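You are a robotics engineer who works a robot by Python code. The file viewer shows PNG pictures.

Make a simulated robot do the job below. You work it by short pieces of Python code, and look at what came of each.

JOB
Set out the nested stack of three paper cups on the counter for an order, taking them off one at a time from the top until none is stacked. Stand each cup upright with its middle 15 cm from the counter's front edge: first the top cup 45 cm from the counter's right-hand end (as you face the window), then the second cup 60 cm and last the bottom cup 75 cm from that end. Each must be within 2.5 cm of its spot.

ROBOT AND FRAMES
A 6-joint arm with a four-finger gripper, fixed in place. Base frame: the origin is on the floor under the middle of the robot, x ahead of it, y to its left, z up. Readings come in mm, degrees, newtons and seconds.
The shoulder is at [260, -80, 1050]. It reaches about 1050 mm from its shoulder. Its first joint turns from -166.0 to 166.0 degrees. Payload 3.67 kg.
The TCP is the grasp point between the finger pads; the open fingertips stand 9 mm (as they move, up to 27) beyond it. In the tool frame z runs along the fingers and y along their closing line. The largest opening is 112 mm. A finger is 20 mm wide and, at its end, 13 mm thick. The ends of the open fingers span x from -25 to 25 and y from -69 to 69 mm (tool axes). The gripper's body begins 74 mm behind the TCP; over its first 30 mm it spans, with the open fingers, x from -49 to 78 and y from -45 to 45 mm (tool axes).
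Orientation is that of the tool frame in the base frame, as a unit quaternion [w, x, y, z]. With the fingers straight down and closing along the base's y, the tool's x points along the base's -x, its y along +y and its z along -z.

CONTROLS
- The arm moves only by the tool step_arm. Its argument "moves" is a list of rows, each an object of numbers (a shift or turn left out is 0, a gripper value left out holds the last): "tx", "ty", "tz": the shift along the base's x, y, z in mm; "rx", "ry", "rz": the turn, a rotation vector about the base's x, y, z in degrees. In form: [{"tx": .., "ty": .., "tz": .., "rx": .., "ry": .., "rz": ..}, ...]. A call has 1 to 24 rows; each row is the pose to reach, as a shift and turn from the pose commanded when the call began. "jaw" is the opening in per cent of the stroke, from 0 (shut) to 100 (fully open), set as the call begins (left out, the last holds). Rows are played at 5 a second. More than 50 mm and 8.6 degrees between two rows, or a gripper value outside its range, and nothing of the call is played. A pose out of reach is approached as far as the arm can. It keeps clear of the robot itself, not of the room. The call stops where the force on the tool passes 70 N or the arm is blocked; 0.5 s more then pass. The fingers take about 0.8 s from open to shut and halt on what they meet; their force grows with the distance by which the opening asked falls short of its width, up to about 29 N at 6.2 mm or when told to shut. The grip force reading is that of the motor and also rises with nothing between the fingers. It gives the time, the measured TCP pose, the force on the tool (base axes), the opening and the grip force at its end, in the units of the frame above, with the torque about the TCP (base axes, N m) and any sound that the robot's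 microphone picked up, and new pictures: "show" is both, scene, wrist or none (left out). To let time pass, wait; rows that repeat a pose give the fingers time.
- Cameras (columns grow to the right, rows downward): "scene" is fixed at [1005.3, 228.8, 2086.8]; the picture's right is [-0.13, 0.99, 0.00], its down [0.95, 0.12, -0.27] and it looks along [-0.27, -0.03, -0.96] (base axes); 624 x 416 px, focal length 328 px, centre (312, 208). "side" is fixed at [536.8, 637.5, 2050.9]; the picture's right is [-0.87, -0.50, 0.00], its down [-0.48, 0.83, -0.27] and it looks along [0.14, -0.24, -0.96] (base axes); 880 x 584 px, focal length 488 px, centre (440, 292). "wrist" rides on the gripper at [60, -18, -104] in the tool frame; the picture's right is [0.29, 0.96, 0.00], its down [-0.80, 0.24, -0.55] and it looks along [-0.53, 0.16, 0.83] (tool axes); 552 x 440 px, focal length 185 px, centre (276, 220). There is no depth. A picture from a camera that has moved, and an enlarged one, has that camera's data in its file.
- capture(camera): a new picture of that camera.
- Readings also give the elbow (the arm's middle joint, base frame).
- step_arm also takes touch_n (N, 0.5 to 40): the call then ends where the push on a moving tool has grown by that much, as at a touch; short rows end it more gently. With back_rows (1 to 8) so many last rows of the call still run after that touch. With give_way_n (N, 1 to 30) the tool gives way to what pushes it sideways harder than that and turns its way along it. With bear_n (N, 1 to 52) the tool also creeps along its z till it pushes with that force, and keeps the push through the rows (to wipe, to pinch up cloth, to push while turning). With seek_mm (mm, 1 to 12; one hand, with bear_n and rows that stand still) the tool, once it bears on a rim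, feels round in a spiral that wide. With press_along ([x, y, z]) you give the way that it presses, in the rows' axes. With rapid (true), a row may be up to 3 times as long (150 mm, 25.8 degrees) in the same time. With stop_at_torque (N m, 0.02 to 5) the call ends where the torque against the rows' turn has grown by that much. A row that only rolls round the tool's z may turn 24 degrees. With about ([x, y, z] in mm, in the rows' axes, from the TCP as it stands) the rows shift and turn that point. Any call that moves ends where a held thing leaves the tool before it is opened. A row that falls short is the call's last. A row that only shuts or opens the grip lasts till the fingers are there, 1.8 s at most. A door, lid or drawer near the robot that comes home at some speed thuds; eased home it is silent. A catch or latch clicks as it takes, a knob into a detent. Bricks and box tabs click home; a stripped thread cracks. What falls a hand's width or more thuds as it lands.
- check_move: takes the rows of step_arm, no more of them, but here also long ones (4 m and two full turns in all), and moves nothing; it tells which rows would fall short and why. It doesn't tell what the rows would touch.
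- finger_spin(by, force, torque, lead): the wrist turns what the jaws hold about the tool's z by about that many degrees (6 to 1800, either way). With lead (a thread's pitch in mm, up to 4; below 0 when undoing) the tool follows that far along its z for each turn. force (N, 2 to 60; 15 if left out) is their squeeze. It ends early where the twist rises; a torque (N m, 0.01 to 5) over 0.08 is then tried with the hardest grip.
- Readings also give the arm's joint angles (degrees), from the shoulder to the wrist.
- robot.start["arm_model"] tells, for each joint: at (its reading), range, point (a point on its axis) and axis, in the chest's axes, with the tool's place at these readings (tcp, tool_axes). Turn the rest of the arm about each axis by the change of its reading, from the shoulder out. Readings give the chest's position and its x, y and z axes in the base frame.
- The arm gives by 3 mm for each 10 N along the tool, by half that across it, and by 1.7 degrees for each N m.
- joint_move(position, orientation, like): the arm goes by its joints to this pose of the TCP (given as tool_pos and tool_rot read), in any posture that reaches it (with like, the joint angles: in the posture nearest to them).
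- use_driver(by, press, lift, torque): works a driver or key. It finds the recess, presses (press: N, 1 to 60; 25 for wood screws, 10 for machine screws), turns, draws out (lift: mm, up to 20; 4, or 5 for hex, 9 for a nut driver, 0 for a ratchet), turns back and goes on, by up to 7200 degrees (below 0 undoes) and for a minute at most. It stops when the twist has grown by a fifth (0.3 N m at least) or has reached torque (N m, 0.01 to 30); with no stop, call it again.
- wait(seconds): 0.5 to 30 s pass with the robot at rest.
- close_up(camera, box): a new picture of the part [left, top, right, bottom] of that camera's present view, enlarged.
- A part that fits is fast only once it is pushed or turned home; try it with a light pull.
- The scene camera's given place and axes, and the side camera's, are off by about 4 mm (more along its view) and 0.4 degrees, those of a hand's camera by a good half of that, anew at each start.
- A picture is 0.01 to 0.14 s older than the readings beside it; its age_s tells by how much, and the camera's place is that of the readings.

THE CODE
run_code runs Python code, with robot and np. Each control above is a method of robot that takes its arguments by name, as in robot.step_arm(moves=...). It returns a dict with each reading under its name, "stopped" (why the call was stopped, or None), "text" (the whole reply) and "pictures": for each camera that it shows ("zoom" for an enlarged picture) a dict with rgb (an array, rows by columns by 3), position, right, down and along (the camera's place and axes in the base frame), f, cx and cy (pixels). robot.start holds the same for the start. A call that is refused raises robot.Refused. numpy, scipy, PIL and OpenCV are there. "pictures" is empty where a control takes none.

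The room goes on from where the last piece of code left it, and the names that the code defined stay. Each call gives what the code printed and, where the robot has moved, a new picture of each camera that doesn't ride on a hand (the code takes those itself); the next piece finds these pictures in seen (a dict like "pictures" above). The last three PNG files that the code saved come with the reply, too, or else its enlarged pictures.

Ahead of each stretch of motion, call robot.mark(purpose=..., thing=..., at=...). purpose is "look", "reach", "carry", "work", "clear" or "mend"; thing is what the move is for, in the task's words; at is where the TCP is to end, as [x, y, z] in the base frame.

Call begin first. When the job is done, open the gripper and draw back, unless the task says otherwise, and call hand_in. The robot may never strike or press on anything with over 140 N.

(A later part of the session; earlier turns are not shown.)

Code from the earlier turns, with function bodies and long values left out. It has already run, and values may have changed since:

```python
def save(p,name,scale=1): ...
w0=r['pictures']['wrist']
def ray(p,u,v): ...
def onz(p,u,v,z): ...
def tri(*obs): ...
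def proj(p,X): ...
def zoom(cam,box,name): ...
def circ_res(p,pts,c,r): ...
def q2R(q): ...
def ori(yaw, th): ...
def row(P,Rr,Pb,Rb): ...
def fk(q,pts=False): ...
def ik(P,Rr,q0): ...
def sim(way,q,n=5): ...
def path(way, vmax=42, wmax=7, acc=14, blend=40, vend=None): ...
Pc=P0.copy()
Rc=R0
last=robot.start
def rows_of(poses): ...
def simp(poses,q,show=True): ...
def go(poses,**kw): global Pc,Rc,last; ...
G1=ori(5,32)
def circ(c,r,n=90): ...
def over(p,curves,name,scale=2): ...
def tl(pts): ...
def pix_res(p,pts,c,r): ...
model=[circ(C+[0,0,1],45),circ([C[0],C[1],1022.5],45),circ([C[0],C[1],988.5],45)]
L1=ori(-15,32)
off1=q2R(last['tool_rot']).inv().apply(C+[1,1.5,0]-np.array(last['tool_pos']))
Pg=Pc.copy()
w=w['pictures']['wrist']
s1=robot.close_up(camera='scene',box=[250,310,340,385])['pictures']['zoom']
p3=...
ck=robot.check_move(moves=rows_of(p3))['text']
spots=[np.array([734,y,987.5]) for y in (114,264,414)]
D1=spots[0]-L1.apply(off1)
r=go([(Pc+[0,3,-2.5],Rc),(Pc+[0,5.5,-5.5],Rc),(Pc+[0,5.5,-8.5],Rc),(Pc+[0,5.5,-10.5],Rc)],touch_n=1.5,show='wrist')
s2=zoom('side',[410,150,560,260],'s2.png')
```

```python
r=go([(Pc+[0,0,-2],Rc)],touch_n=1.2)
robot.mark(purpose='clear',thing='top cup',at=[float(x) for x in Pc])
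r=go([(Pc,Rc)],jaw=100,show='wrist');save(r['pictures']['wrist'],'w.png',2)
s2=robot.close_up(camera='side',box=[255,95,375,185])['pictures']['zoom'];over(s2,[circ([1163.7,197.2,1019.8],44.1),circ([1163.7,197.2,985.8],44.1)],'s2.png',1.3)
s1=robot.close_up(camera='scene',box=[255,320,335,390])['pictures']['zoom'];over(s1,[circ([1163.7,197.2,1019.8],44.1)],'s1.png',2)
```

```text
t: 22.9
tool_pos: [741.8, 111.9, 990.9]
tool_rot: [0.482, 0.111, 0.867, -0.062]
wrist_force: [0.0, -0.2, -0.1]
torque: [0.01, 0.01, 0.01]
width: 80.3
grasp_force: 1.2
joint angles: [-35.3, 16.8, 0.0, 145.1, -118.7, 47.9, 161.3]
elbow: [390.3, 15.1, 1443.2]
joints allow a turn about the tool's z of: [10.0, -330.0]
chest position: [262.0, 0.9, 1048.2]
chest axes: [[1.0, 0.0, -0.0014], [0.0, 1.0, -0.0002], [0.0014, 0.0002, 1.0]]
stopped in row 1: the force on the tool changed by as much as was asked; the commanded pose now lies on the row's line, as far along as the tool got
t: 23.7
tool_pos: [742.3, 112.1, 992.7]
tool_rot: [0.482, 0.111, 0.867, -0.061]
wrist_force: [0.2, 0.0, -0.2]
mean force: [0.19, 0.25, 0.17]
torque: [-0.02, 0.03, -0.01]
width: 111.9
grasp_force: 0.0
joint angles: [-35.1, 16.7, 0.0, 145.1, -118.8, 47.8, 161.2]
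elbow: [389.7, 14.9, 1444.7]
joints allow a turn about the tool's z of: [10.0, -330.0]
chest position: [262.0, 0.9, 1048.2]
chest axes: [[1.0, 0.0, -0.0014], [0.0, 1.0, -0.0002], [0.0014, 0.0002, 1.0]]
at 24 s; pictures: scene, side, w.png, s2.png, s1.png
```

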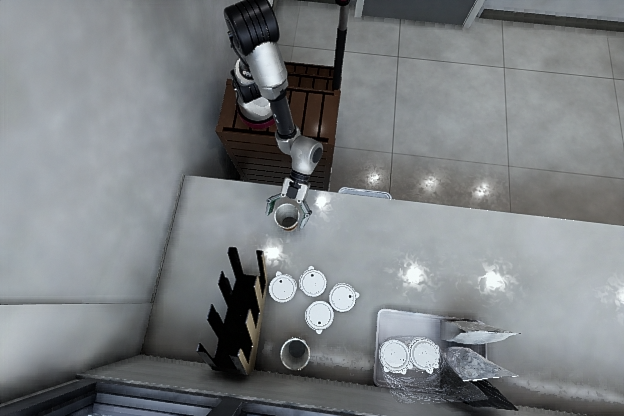

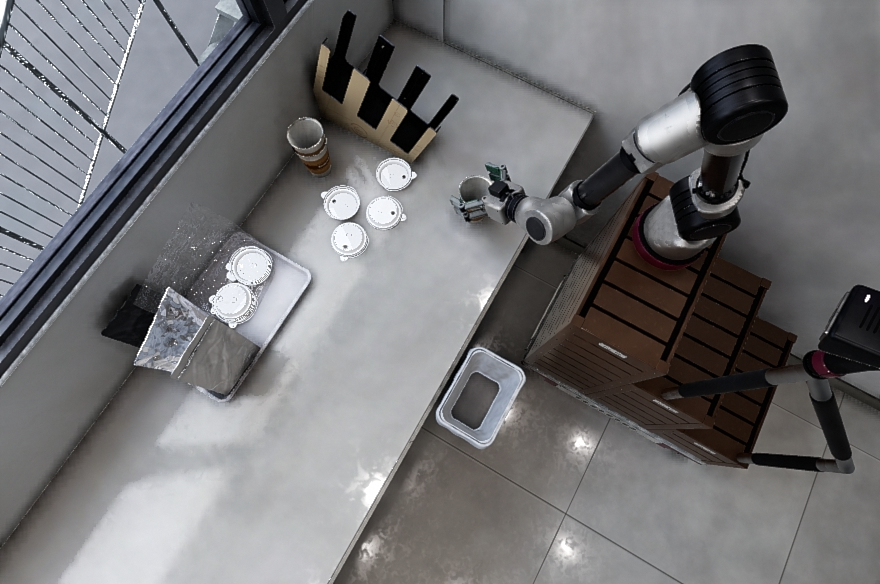

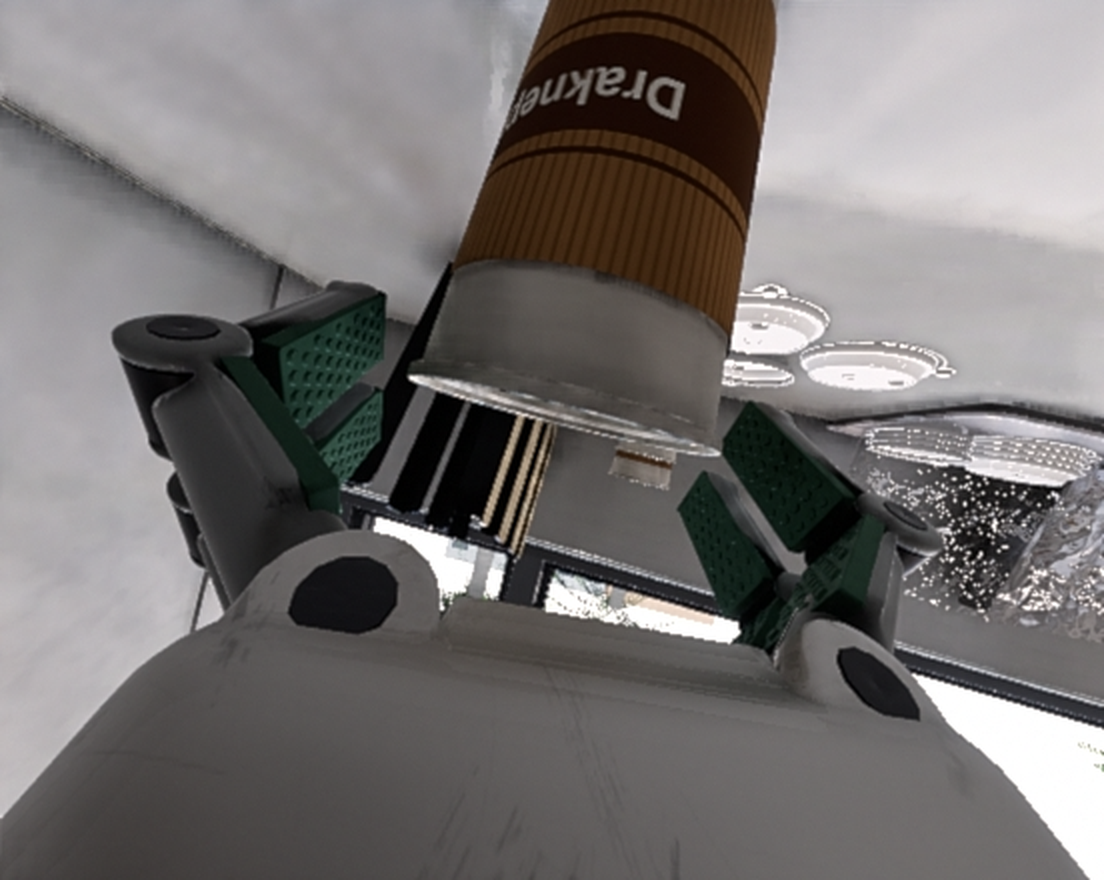

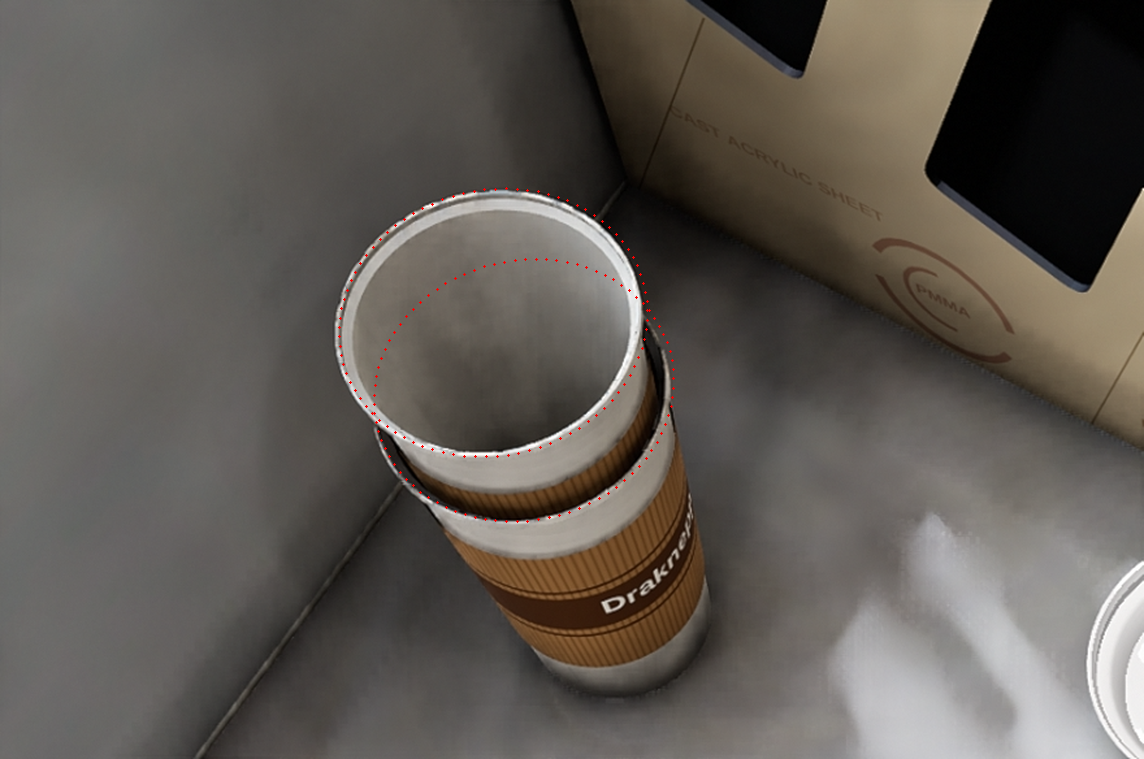

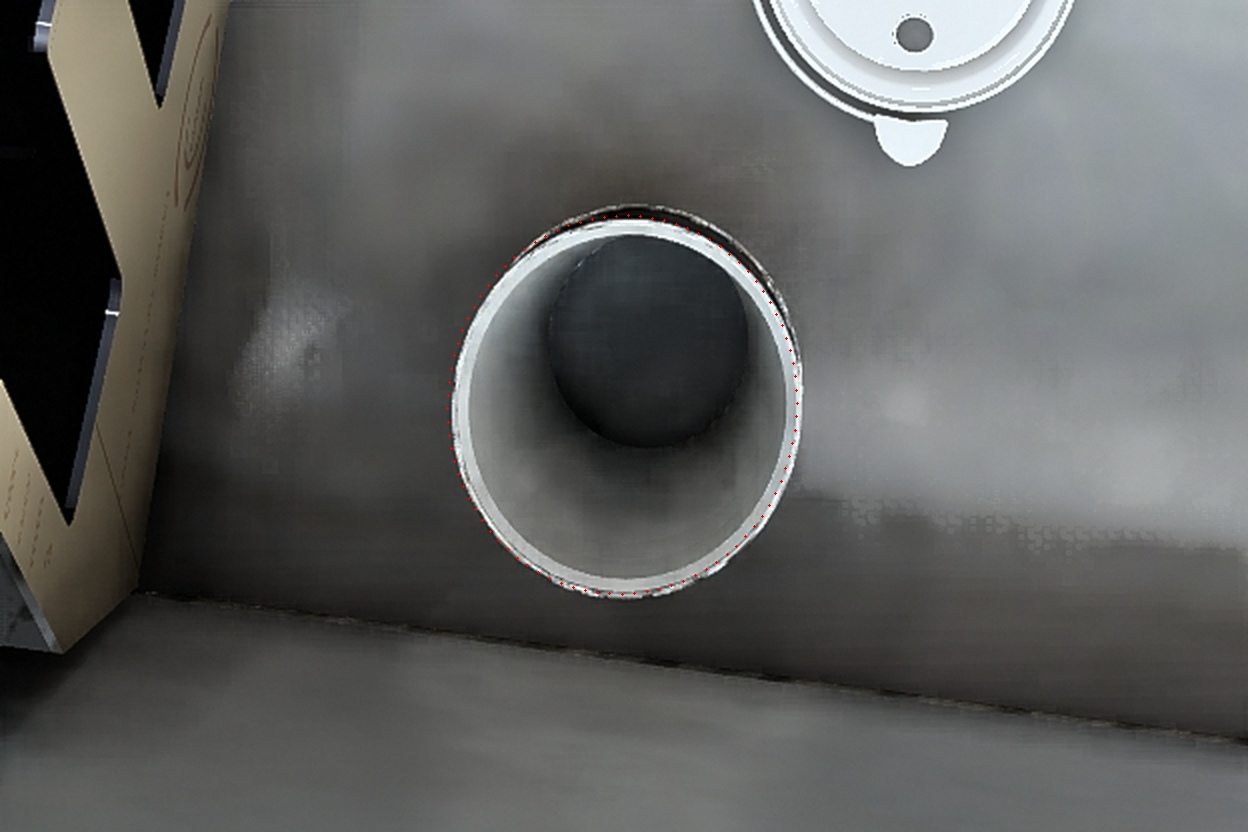

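```python
Pc=np.array([742.2,112.1,993.4]);Rc=L1
G2=ori(3,34);C2=np.array([1161,202.3,1020.5])
T2=C2-G2.apply(off1);print(T2)
pp=path([(Pc,Rc),(Pc+[0,0,105],L1),([930,185,1120],ori(-8,34)),(T2+[-70,-3.7,40],G2),(T2,G2)],blend=[(55,60),90,30],vmax=38,acc=10)
print(len(pp));q=simp(pp,np.array(last['joint angles']))
L2=ori(0,34);D2=spots[1]-[0,0,2]-L2.apply(off1)
pn=path([(T2,G2),(T2+[0,0,128],G2),([950,240,1140],ori(0,34)),(D2+[0,0,85],L2),(D2+[0,0,6],L2)],blend=[(14,40),100,(80,45)],vmax=34,acc=10)
print();simp(pn,q)
ck=robot.check_move(moves=rows_of(pp))['text'];print(ck)
ck2=robot.check_move(moves=rows_of(pp[1::2]+pn[1::2]+pn[-1:]))['text'];print(ck2)
if 'every row' in ck and 'every row' in ck2:
    robot.mark(purpose='reach',thing='second cup',at=[float(x) for x in T2])
    r=go(pp,show='wrist');save(r['pictures']['wrist'],'w.png',2)
    s1=robot.close_up(camera='scene',box=[250,310,340,385])['pictures']['zoom'];save(s1,'s1.png',1.5)
```

```text
[1169.8  202.5 1028.6]
19
[742.2 112.1 998.1] [ -35.6   16.4    0.   144.5 -117.1   47.4  159.9] dq 1.7 e 0.0
[ 742.2  112.1 1012.2] [ -36.    14.5    0.   144.2 -114.8   46.6  157.1] dq 2.8 e 0.0
[ 742.2  112.1 1035.7] [ -36.7   11.5    0.   143.5 -110.8   45.4  152.2] dq 4.9 e 0.0
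[ 745.9  113.5 1068.2] [ -37.5    8.1    0.   141.6 -104.9   44.   144.9] dq 7.4 e 0.0
[ 766.8  121.6 1094.9] [ -37.     7.5    0.   137.1 -100.6   42.   137.7] dq 7.2 e 0.0
[ 798.5  133.9 1104.9] [-35.6  10.    0.  131.8 -99.5  39.7 133.5] dq 5.3 e 0.0
[ 831.6  146.8 1108.7] [-34.1  13.3   0.  126.3 -98.8  37.5 130.2] dq 5.4 e 0.0
[ 864.9  159.4 1112. ] [-32.9  16.6   0.  120.7 -97.4  35.4 126.5] dq 5.6 e 0.0
[ 898.8  170.3 1112.9] [-31.6  20.2   0.  115.  -96.3  33.  122.8] dq 5.7 e 0.0
[ 933.3  179.3 1110.8] [-30.2  23.9   0.  109.4 -95.5  30.5 119.4] dq 5.6 e 0.0
[ 968.   186.1 1105.8] [-28.6  27.8   0.  103.8 -95.   27.7 116.2] dq 5.6 e 0.0
[1002.5  190.8 1097.8] [-26.9  31.8   0.   98.3 -94.7  24.7 113.2] dq 5.6 e 0.0
[1036.7  193.7 1087.7] [-25.2  36.    0.   92.6 -94.1  21.6 109.9] dq 5.7 e 0.0
[1070.7  196.5 1077.4] [-23.9  40.5   0.   86.1 -91.3  18.7 104.6] dq 6.4 e 0.0
[1104.1  198.9 1064.8] [-23.2  45.4   0.   78.8 -85.1  16.9  96.7] dq 7.9 e 0.0
[1133.1  200.6 1049.5] [-23.1  50.6   0.   71.1 -76.9  17.   87.9] dq 8.9 e 0.0
[1153.5  201.7 1037.9] [-23.2  54.7   0.   64.5 -69.3  17.8  80. ] dq 7.9 e 0.0
[1165.8  202.3 1030.9] [-23.4  57.4   0.   59.8 -63.9  18.7  74.4] dq 5.6 e 0.0
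[1169.8  202.5 1028.6] [-23.4  58.4   0.   58.1 -62.   19.1  72.3] dq 2.0 e 0.0

[1169.8  202.5 1033.5] [-23.5  58.2   0.   57.6 -60.3  19.5  70.7] dq 1.7 e 0.0
[1169.8  202.5 1048.2] [-23.9  57.7   0.   55.9 -55.7  21.   65.9] dq 4.8 e 0.0
[1169.8  202.5 1072.8] [-24.4  57.2   0.   52.7 -48.8  23.6  58.7] dq 7.2 e 0.0
[1169.8  202.5 1106.2] [-24.9  56.9   0.   47.3 -41.2  28.   50.3] dq 8.4 e 0.0
[1169.8  202.5 1139.6] [-25.2  57.4   0.   40.5 -34.9  33.2  43.1] dq 7.2 e 0.0
[1145.   206.8 1154.1] [-26.1  51.2   0.   51.2 -40.7  30.3  50.2] dq 10.7 e 0.0
[1112.1  212.4 1152.2] [-27.   45.    0.   64.5 -51.5  26.3  62.9] dq 13.3 e 0.0
[1079.2  218.  1149.7] [-27.9  40.2   0.   74.7 -61.9  24.5  74.9] dq 12.0 e 0.0
[1046.4  223.6 1147.2] [-28.9  36.    0.   83.  -70.8  24.   85.5] dq 10.5 e 0.0
[1013.5  229.  1144.1] [-30.1  32.4   0.   90.  -78.1  24.4  94.4] dq 8.9 e 0.0
[ 980.8  234.1 1139.8] [-31.5  29.1   0.   96.3 -84.   25.4 101.9] dq 7.6 e 0.0
[ 948.2  238.9 1134.3] [-33.1  26.2   0.  101.9 -88.8  26.7 108.4] dq 6.5 e 0.0
[ 915.8  243.4 1127.6] [-34.9  23.6   0.  107.2 -92.5  28.2 114.1] dq 5.7 e 0.0
[ 883.5  247.5 1119.8] [-36.9  21.2   0.  112.1 -95.6  30.  119.1] dq 5.0 e 0.0
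[ 851.6  251.3 1110.8] [-39.   19.1   0.  116.8 -98.   31.8 123.8] dq 4.6 e 0.0
[ 819.7  255.  1101.4] [-41.4  17.3   0.  121.1 -99.7  33.8 127.9] dq 4.3 e 0.0
[ 788.6  258.5 1089.8] [ -44.1   15.9    0.   125.2 -101.    36.   131.9] dq 4.1 e 0.0
[ 760.8  261.7 1071.9] [ -46.5   15.6    0.   128.9 -103.1   38.1  137. ] dq 5.0 e 0.0
[ 744.   263.7 1043.7] [ -47.6   17.2    0.   131.7 -107.3   39.9  143.5] dq 6.6 e 0.0
[ 742.8  263.8 1019.2] [ -47.1   19.7    0.   132.6 -111.6   40.7  148.6] dq 5.0 e 0.0
[ 742.8  263.8 1004.5] [ -46.7   21.3    0.   133.  -114.    41.4  151.4] dq 2.9 e 0.0
[742.8 263.8 999.6] [ -46.6   21.8    0.   133.1 -114.8   41.6  152.3] dq 0.9 e 0.0
every row is in reach
every row is in reach
t: 28.0
tool_pos: [1168.9, 202.5, 1027.5]
tool_rot: [0.47, -0.024, 0.882, 0.012]
wrist_force: [-0.2, 0.1, 0.5]
torque: [0.03, -0.01, 0.04]
width: 111.9
grasp_force: 0.2
joint angles: [-23.2, 57.8, 0.0, 59.1, -62.9, 18.9, 73.2]
elbow: [607.3, 70.5, 1242.3]
joints allow a turn about the tool's z of: [100.0, -250.0]
chest position: [262.5, 1.2, 1048.0]
chest axes: [[1.0, 0.0, -0.0019], [0.0, 1.0, -0.0004], [0.0019, 0.0004, 1.0]]
at 28 s; pictures: scene, side, w.png, s1.png
```

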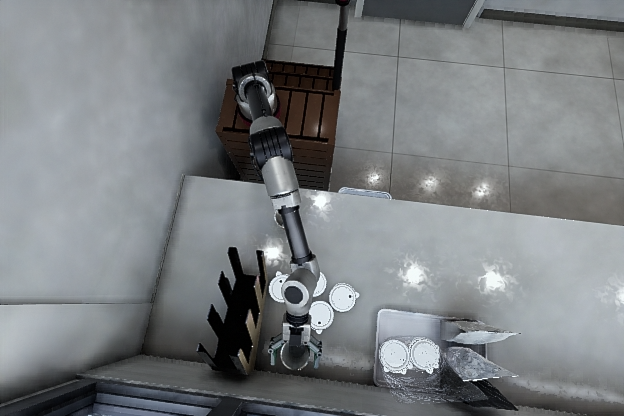

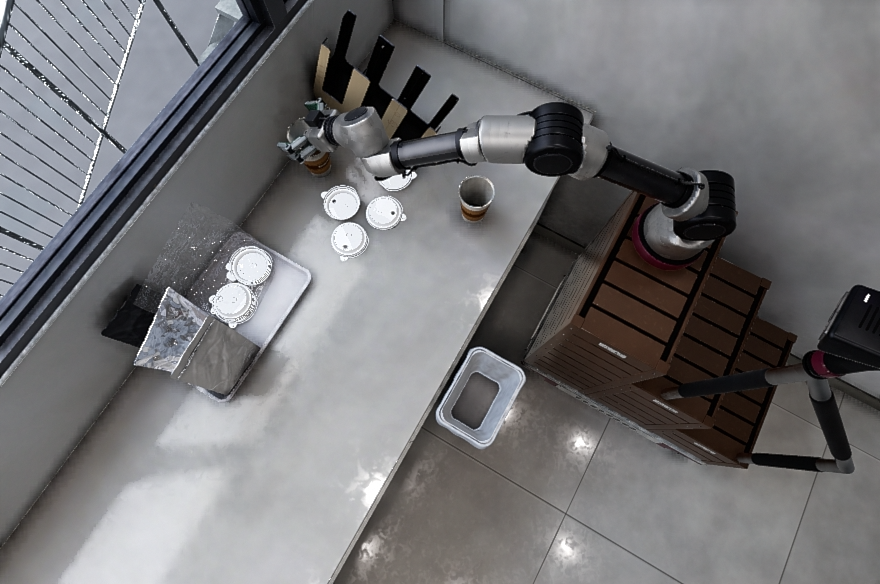

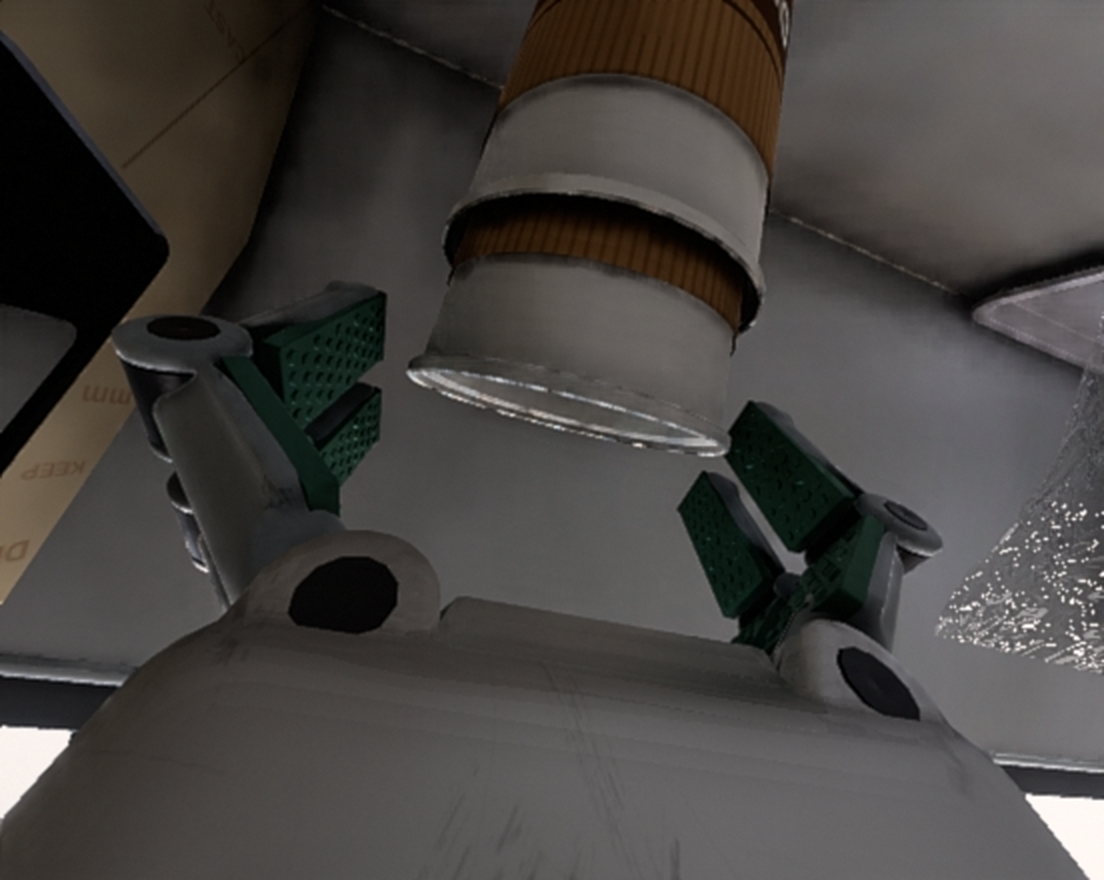

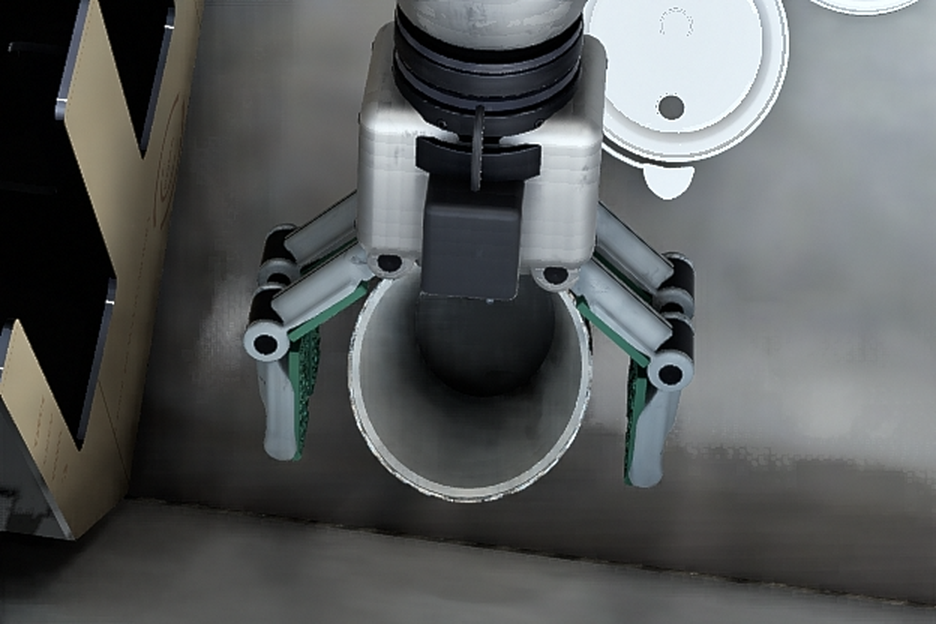

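```python
r=go([(Pc,Rc)],jaw=80.5/1.12,show='wrist');save(r['pictures']['wrist'],'w0.png',2)
Gz2=last['tool_pos'][2];Pg=Pc.copy()
off2=q2R(last['tool_rot']).inv().apply(C2-np.array(last['tool_pos']));print(off2)
D2=spots[1]-[0,0,2]-L2.apply(off2);print(D2)
robot.mark(purpose='carry',thing='second cup',at=[float(x) for x in D2])
r=go([(Pg+[0,0,z],Rc) for z in (1,2.5,4,5.5,7,8.5,10,12)],show='wrist');save(r['pictures']['wrist'],'w.png',2)
s2=robot.close_up(camera='side',box=[255,95,375,185])['pictures']['zoom'];over(s2,[circ([1164.7,198.5,985.8],44.1)],'s2.png',1.3)
```

```text
t: 30.2
tool_pos: [1168.9, 202.7, 1027.5]
tool_rot: [0.47, -0.024, 0.882, 0.011]
wrist_force: [0.0, -1.2, 1.6]
mean force: [0.13, -0.12, 0.75]
torque: [0.01, -0.01, 0.03]
width: 84.2
grasp_force: 0.0
joint angles: [-23.2, 57.7, 0.0, 59.2, -63.6, 18.8, 73.7]
elbow: [607.3, 70.5, 1242.3]
joints allow a turn about the tool's z of: [100.0, -250.0]
chest position: [262.5, 1.2, 1048.0]
chest axes: [[1.0, 0.0, -0.0019], [0.0, 1.0, -0.0004], [0.0019, 0.0004, 1.0]]
[10.2  0.  -2.7]
[741.9 264.  992.5]
t: 30.9
tool_pos: [1169.5, 203.9, 1029.7]
tool_rot: [0.47, -0.025, 0.882, 0.01]
wrist_force: [-0.6, 0.3, 0.0]
torque: [-0.02, 0.0, 0.0]
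width: 84.9
grasp_force: 12.1
joint angles: [-23.3, 57.7, 0.0, 59.0, -63.0, 19.0, 73.1]
elbow: [607.3, 70.5, 1242.3]
joints allow a turn about the tool's z of: [100.0, -240.0]
chest position: [262.5, 1.2, 1048.0]
chest axes: [[1.0, 0.0, -0.0019], [0.0, 1.0, -0.0005], [0.0019, 0.0005, 1.0]]
stopped in row 1: the held thing left the tool; the commanded pose is now the measured one
at 31 s; pictures: scene, side, w0.png, w.png, s2.png
```

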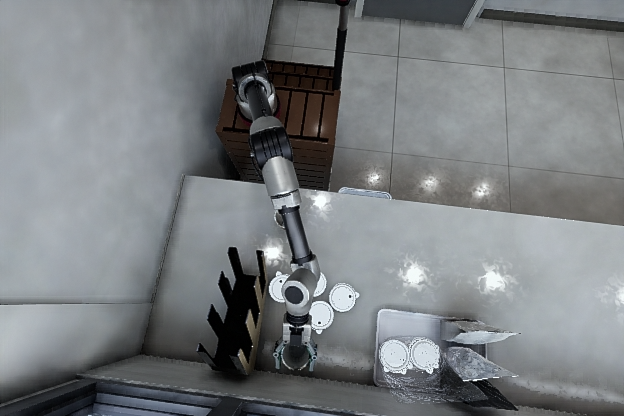

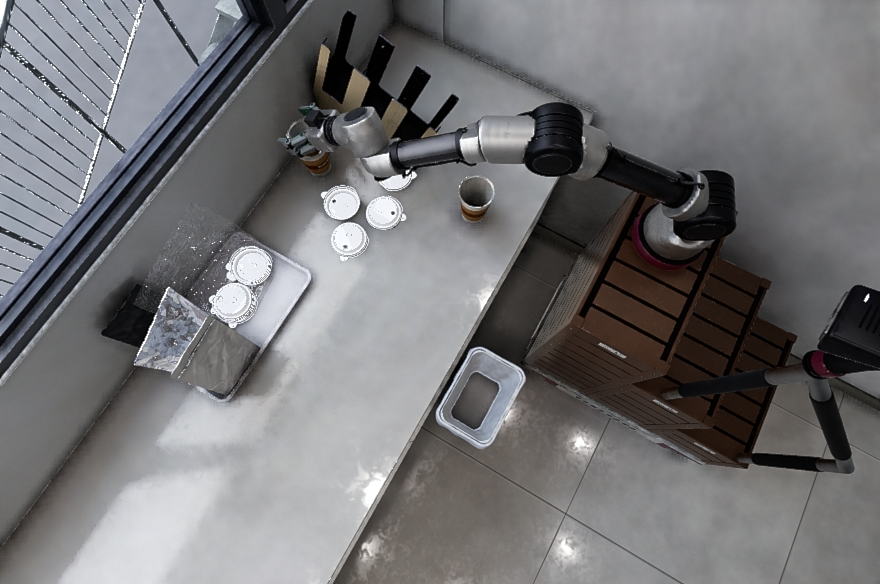

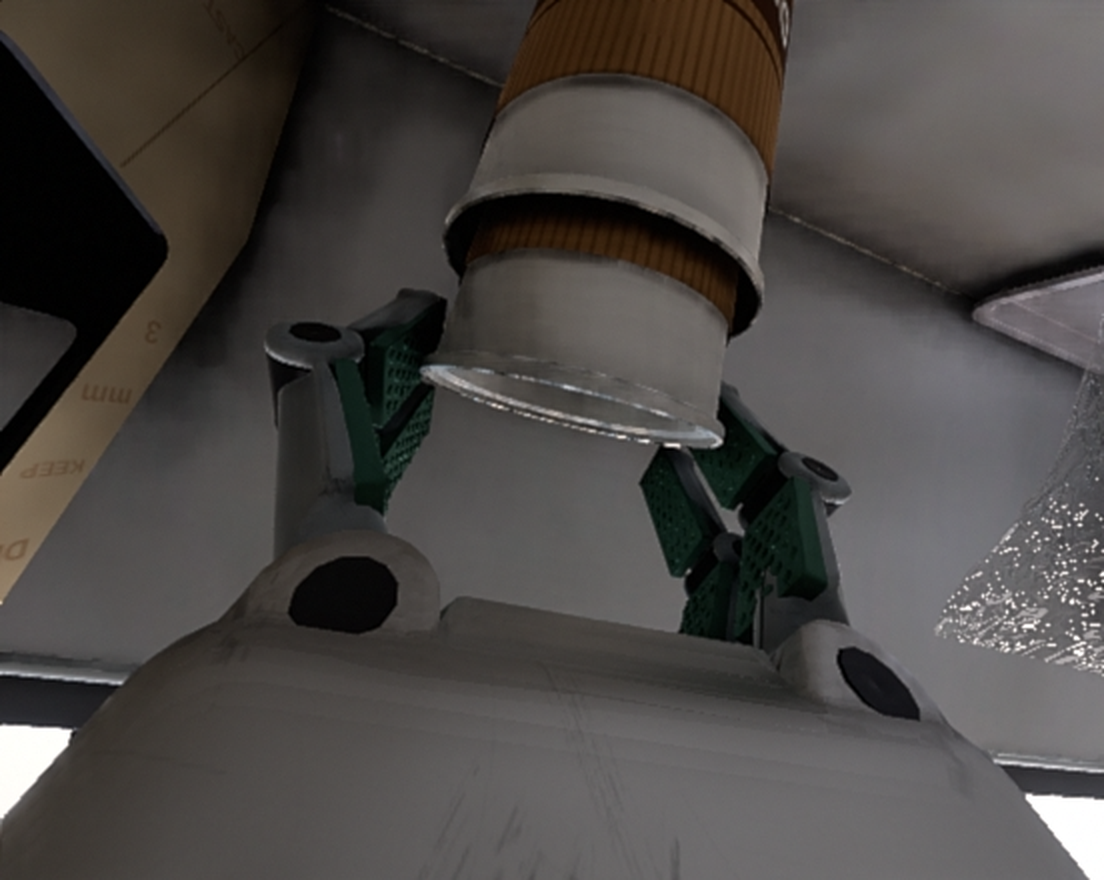

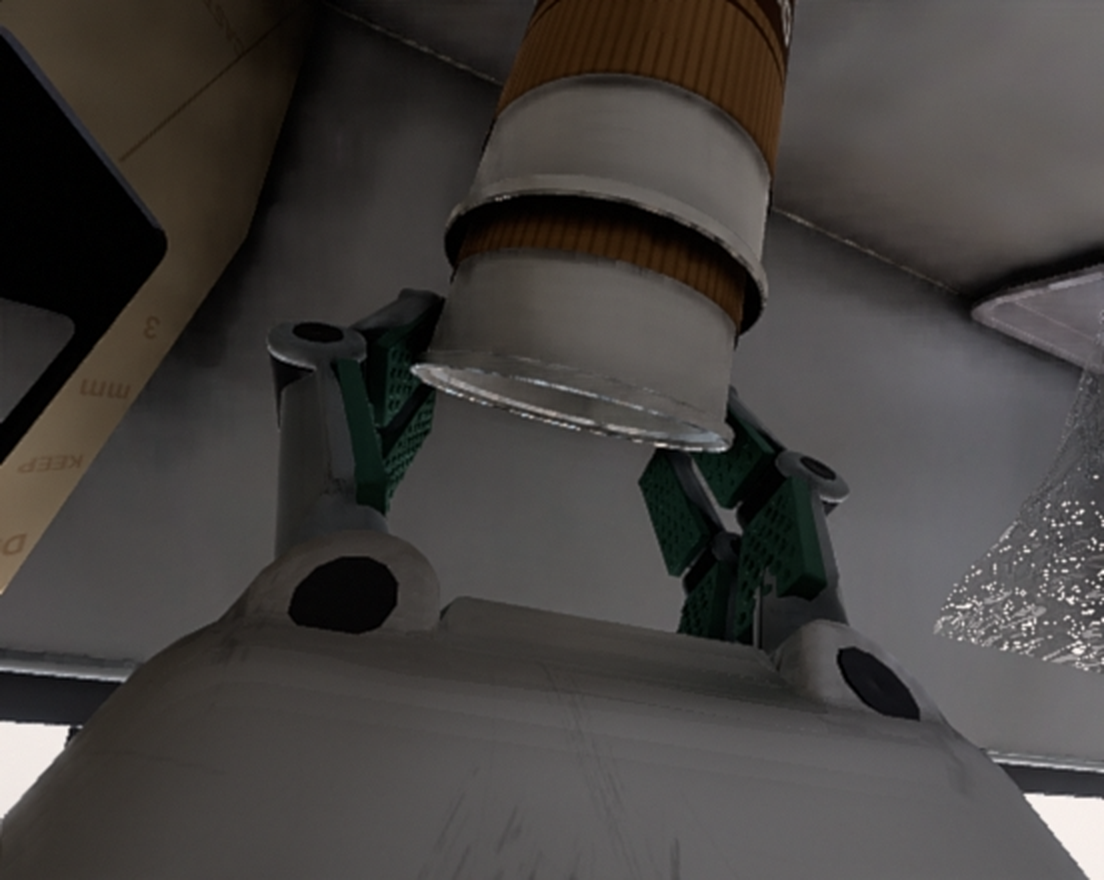

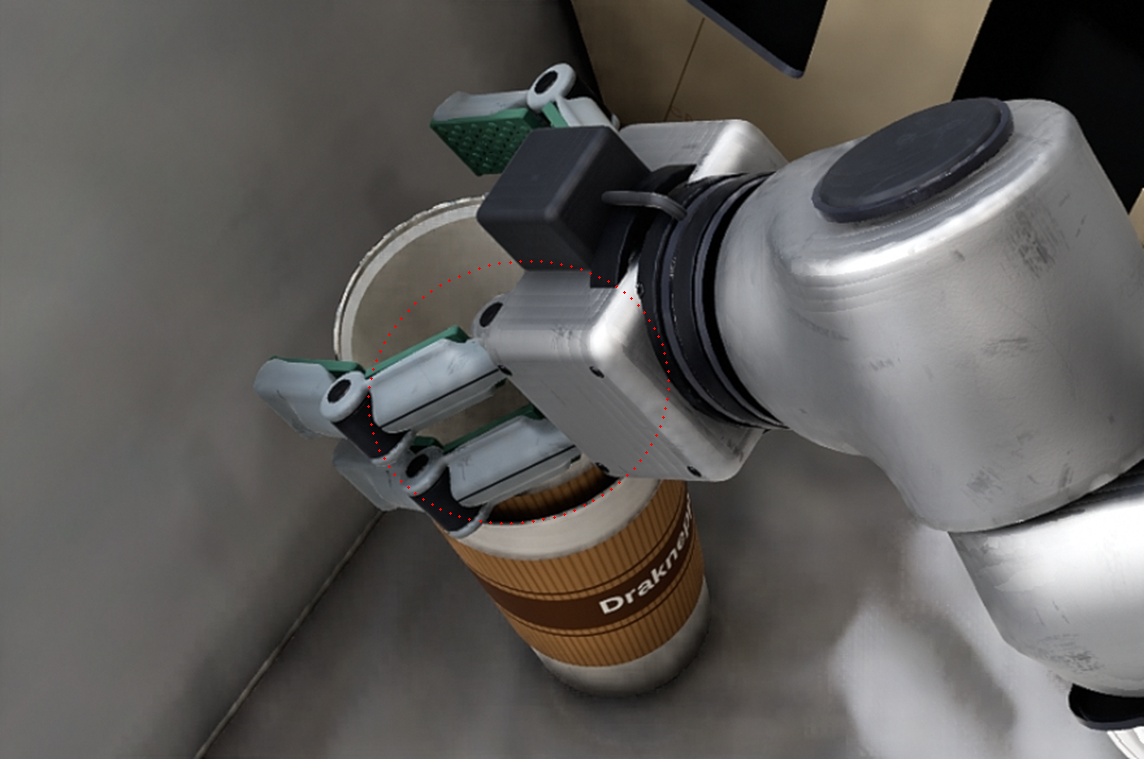

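```python
r=robot.wait(seconds=0.6);print(r['text'])
w=robot.capture(camera='wrist')['pictures']['wrist'];save(w,'w.png',2)
```

```text
t: 31.5
tool_pos: [1168.9, 202.5, 1029.1]
tool_rot: [0.47, -0.025, 0.882, 0.011]
wrist_force: [0.2, -0.3, 0.1]
mean force: [0.28, 0.03, -0.16]
torque: [0.01, -0.01, -0.01]
width: 81.6
grasp_force: 5.4
joint angles: [-23.3, 57.7, 0.0, 59.0, -63.0, 18.9, 73.1]
elbow: [609.8, 70.9, 1243.9]
chest position: [262.5, 1.2, 1048.0]
chest axes: [[1.0, 0.0, -0.0019], [0.0, 1.0, -0.0005], [0.0019, 0.0005, 1.0]]
at 31 s; pictures: scene, side, w.png
```

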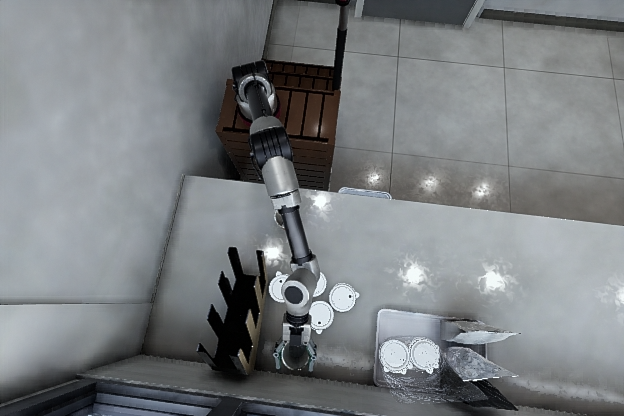

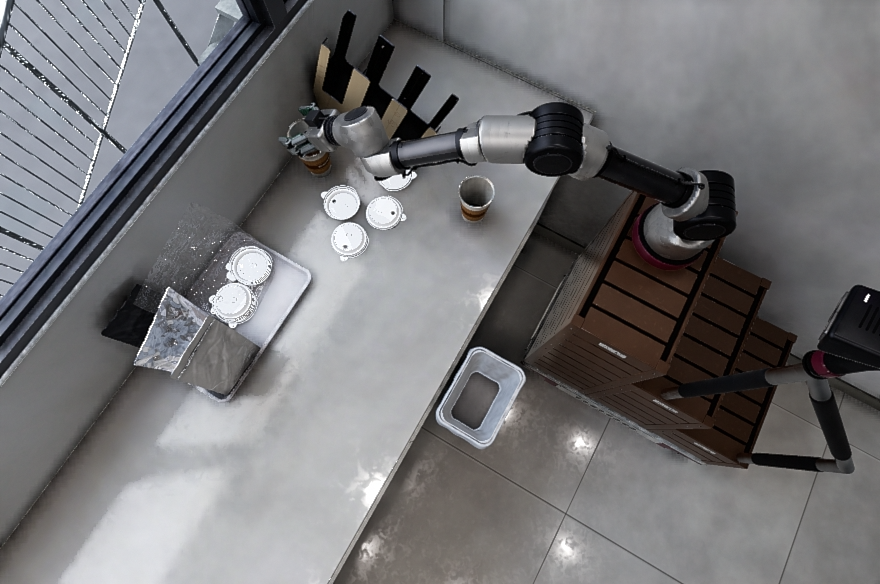

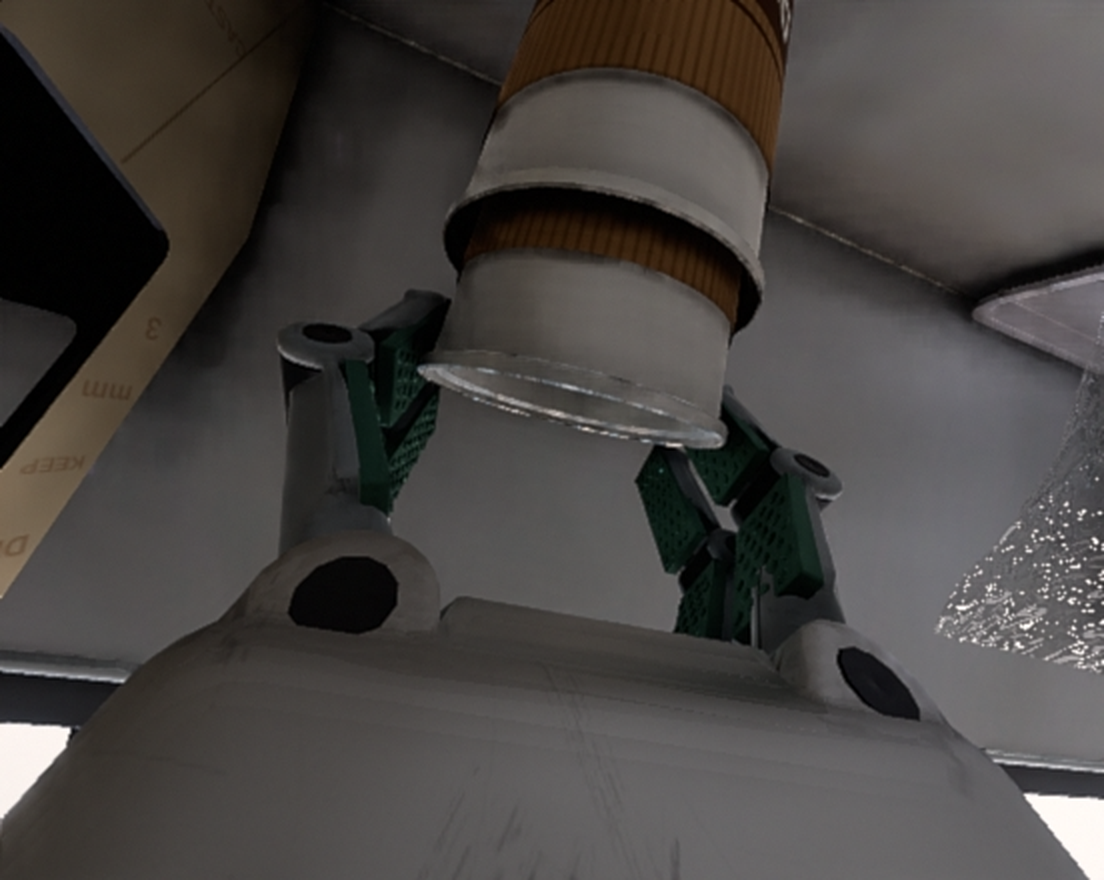

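```python
robot.mark(purpose='carry',thing='second cup',at=[float(x) for x in D2])
Pg=np.array([1169.4,203.0,Pc[2]])
r=go([(Pg+[0,0,z],G2) for z in (1.5,3.5,5.5,7.5,9.5,12)],show='wrist');save(r['pictures']['wrist'],'w0.png',2)
s2=robot.close_up(camera='side',box=[255,95,375,185])['pictures']['zoom'];over(s2,[circ([1164.7,198.5,985.8],44.1)],'s2.png',1.3)
w=robot.capture(camera='wrist')['pictures']['wrist'];save(w,'w.png',2)
```

```text
t: 33.1
tool_pos: [1170.8, 203.1, 1042.0]
tool_rot: [0.468, -0.022, 0.883, 0.014]
wrist_force: [0.1, 0.3, -1.5]
torque: [0.06, 0.01, 0.0]
width: 82.1
grasp_force: 3.3
joint angles: [-23.6, 57.4, 0.0, 57.2, -57.0, 20.1, 67.5]
elbow: [604.2, 74.0, 1245.8]
joints allow a turn about the tool's z of: [100.0, -240.0]
chest position: [262.5, 1.2, 1048.0]
chest axes: [[1.0, 0.0, -0.0019], [0.0, 1.0, -0.0005], [0.0019, 0.0005, 1.0]]
at 33 s; pictures: scene, side, w0.png, s2.png, w.png
```

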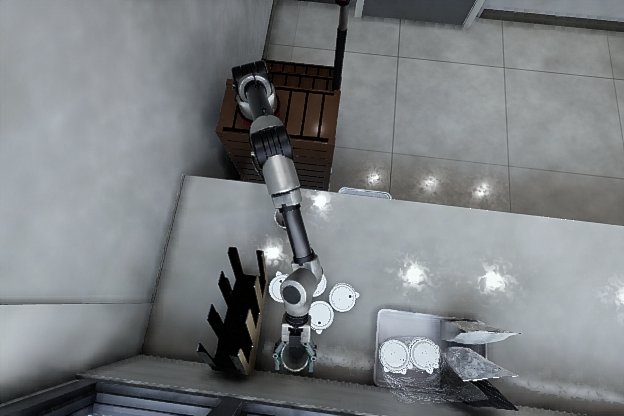

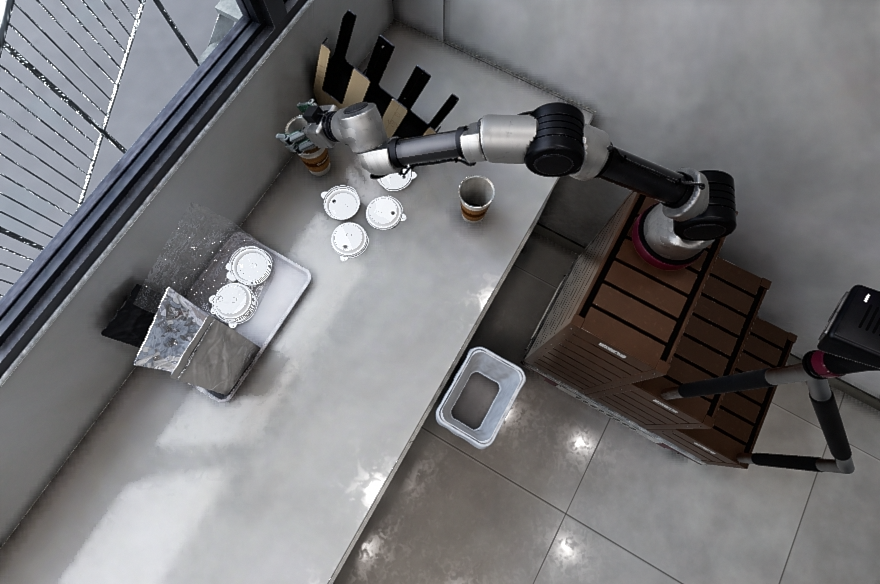

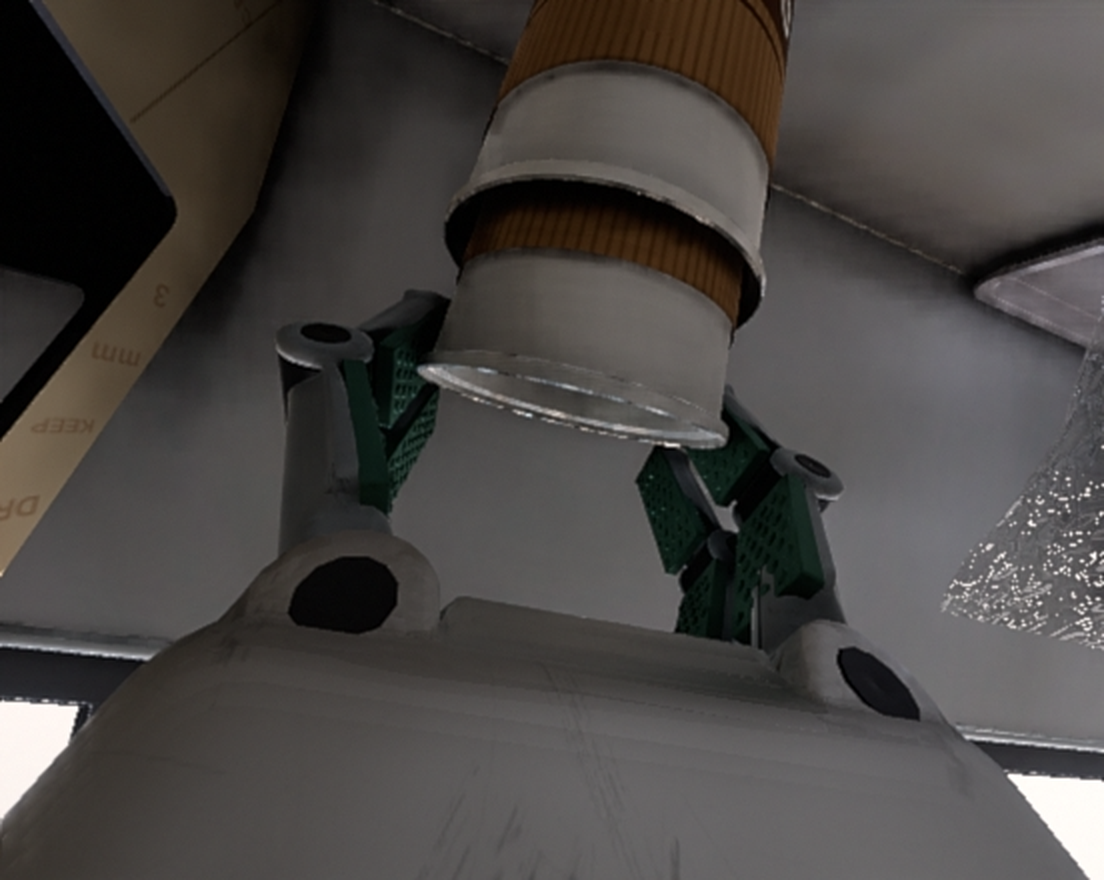

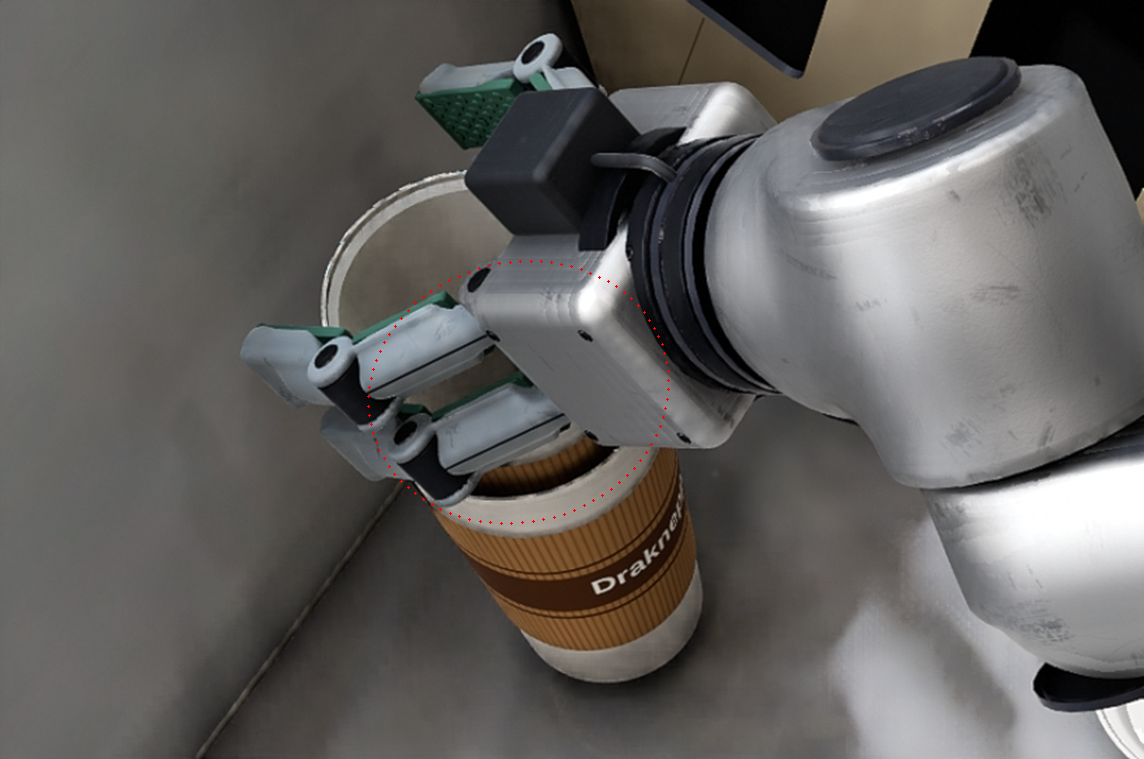

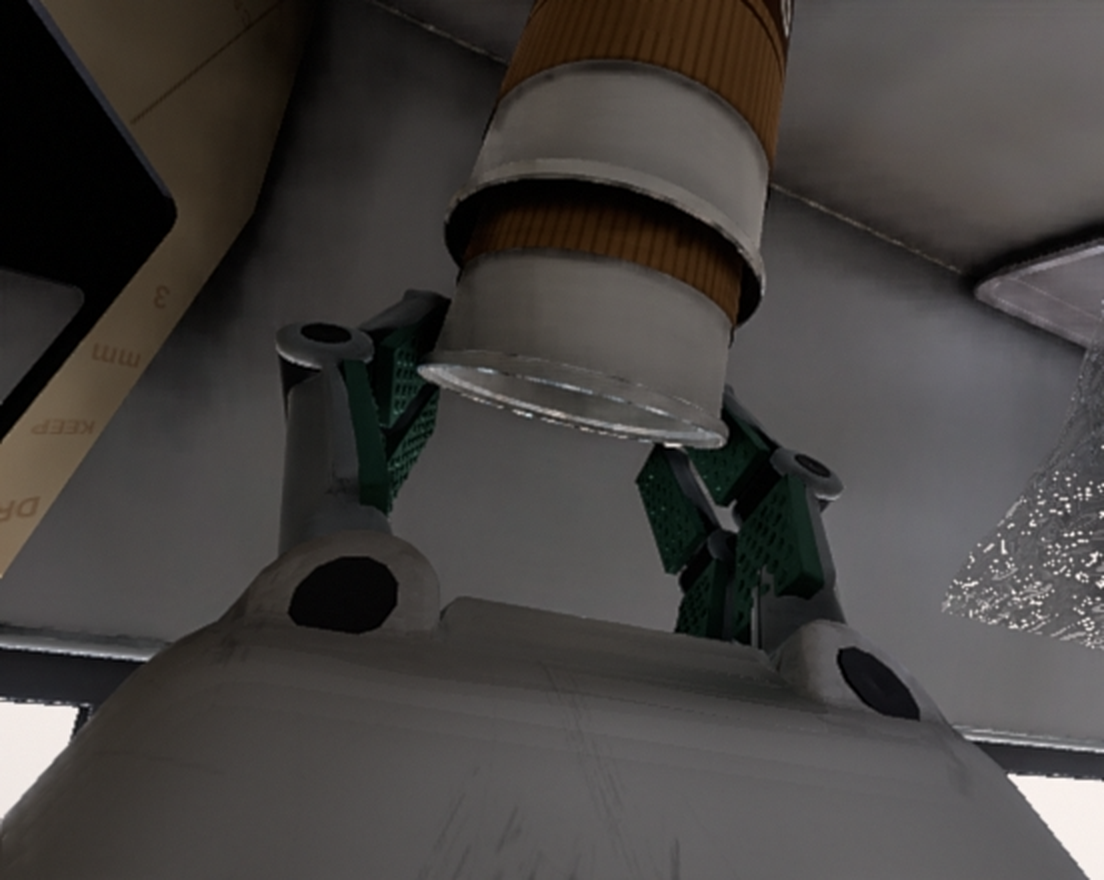

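```python
r=robot.wait(seconds=1.5);print(r['text'])
s2=robot.close_up(camera='side',box=[255,95,375,185])['pictures']['zoom'];over(s2,[circ([1164.7,198.5,985.8],44.1)],'s2.png',1.3)
w=robot.capture(camera='wrist')['pictures']['wrist'];save(w,'w.png',2)
```

```text
t: 34.7
tool_pos: [1170.4, 203.3, 1041.7]
tool_rot: [0.468, -0.023, 0.883, 0.013]
wrist_force: [-0.3, 0.2, -0.4]
mean force: [0.07, 0.05, -0.08]
torque: [0.02, -0.03, 0.01]
width: 83.0
grasp_force: 3.3
joint angles: [-23.6, 57.3, 0.0, 57.5, -57.9, 19.9, 68.2]
elbow: [606.3, 71.9, 1244.3]
chest position: [262.5, 1.2, 1048.0]
chest axes: [[1.0, 0.0, -0.0019], [0.0, 1.0, -0.0005], [0.0019, 0.0005, 1.0]]
at 35 s; pictures: scene, side, s2.png, w.png
```

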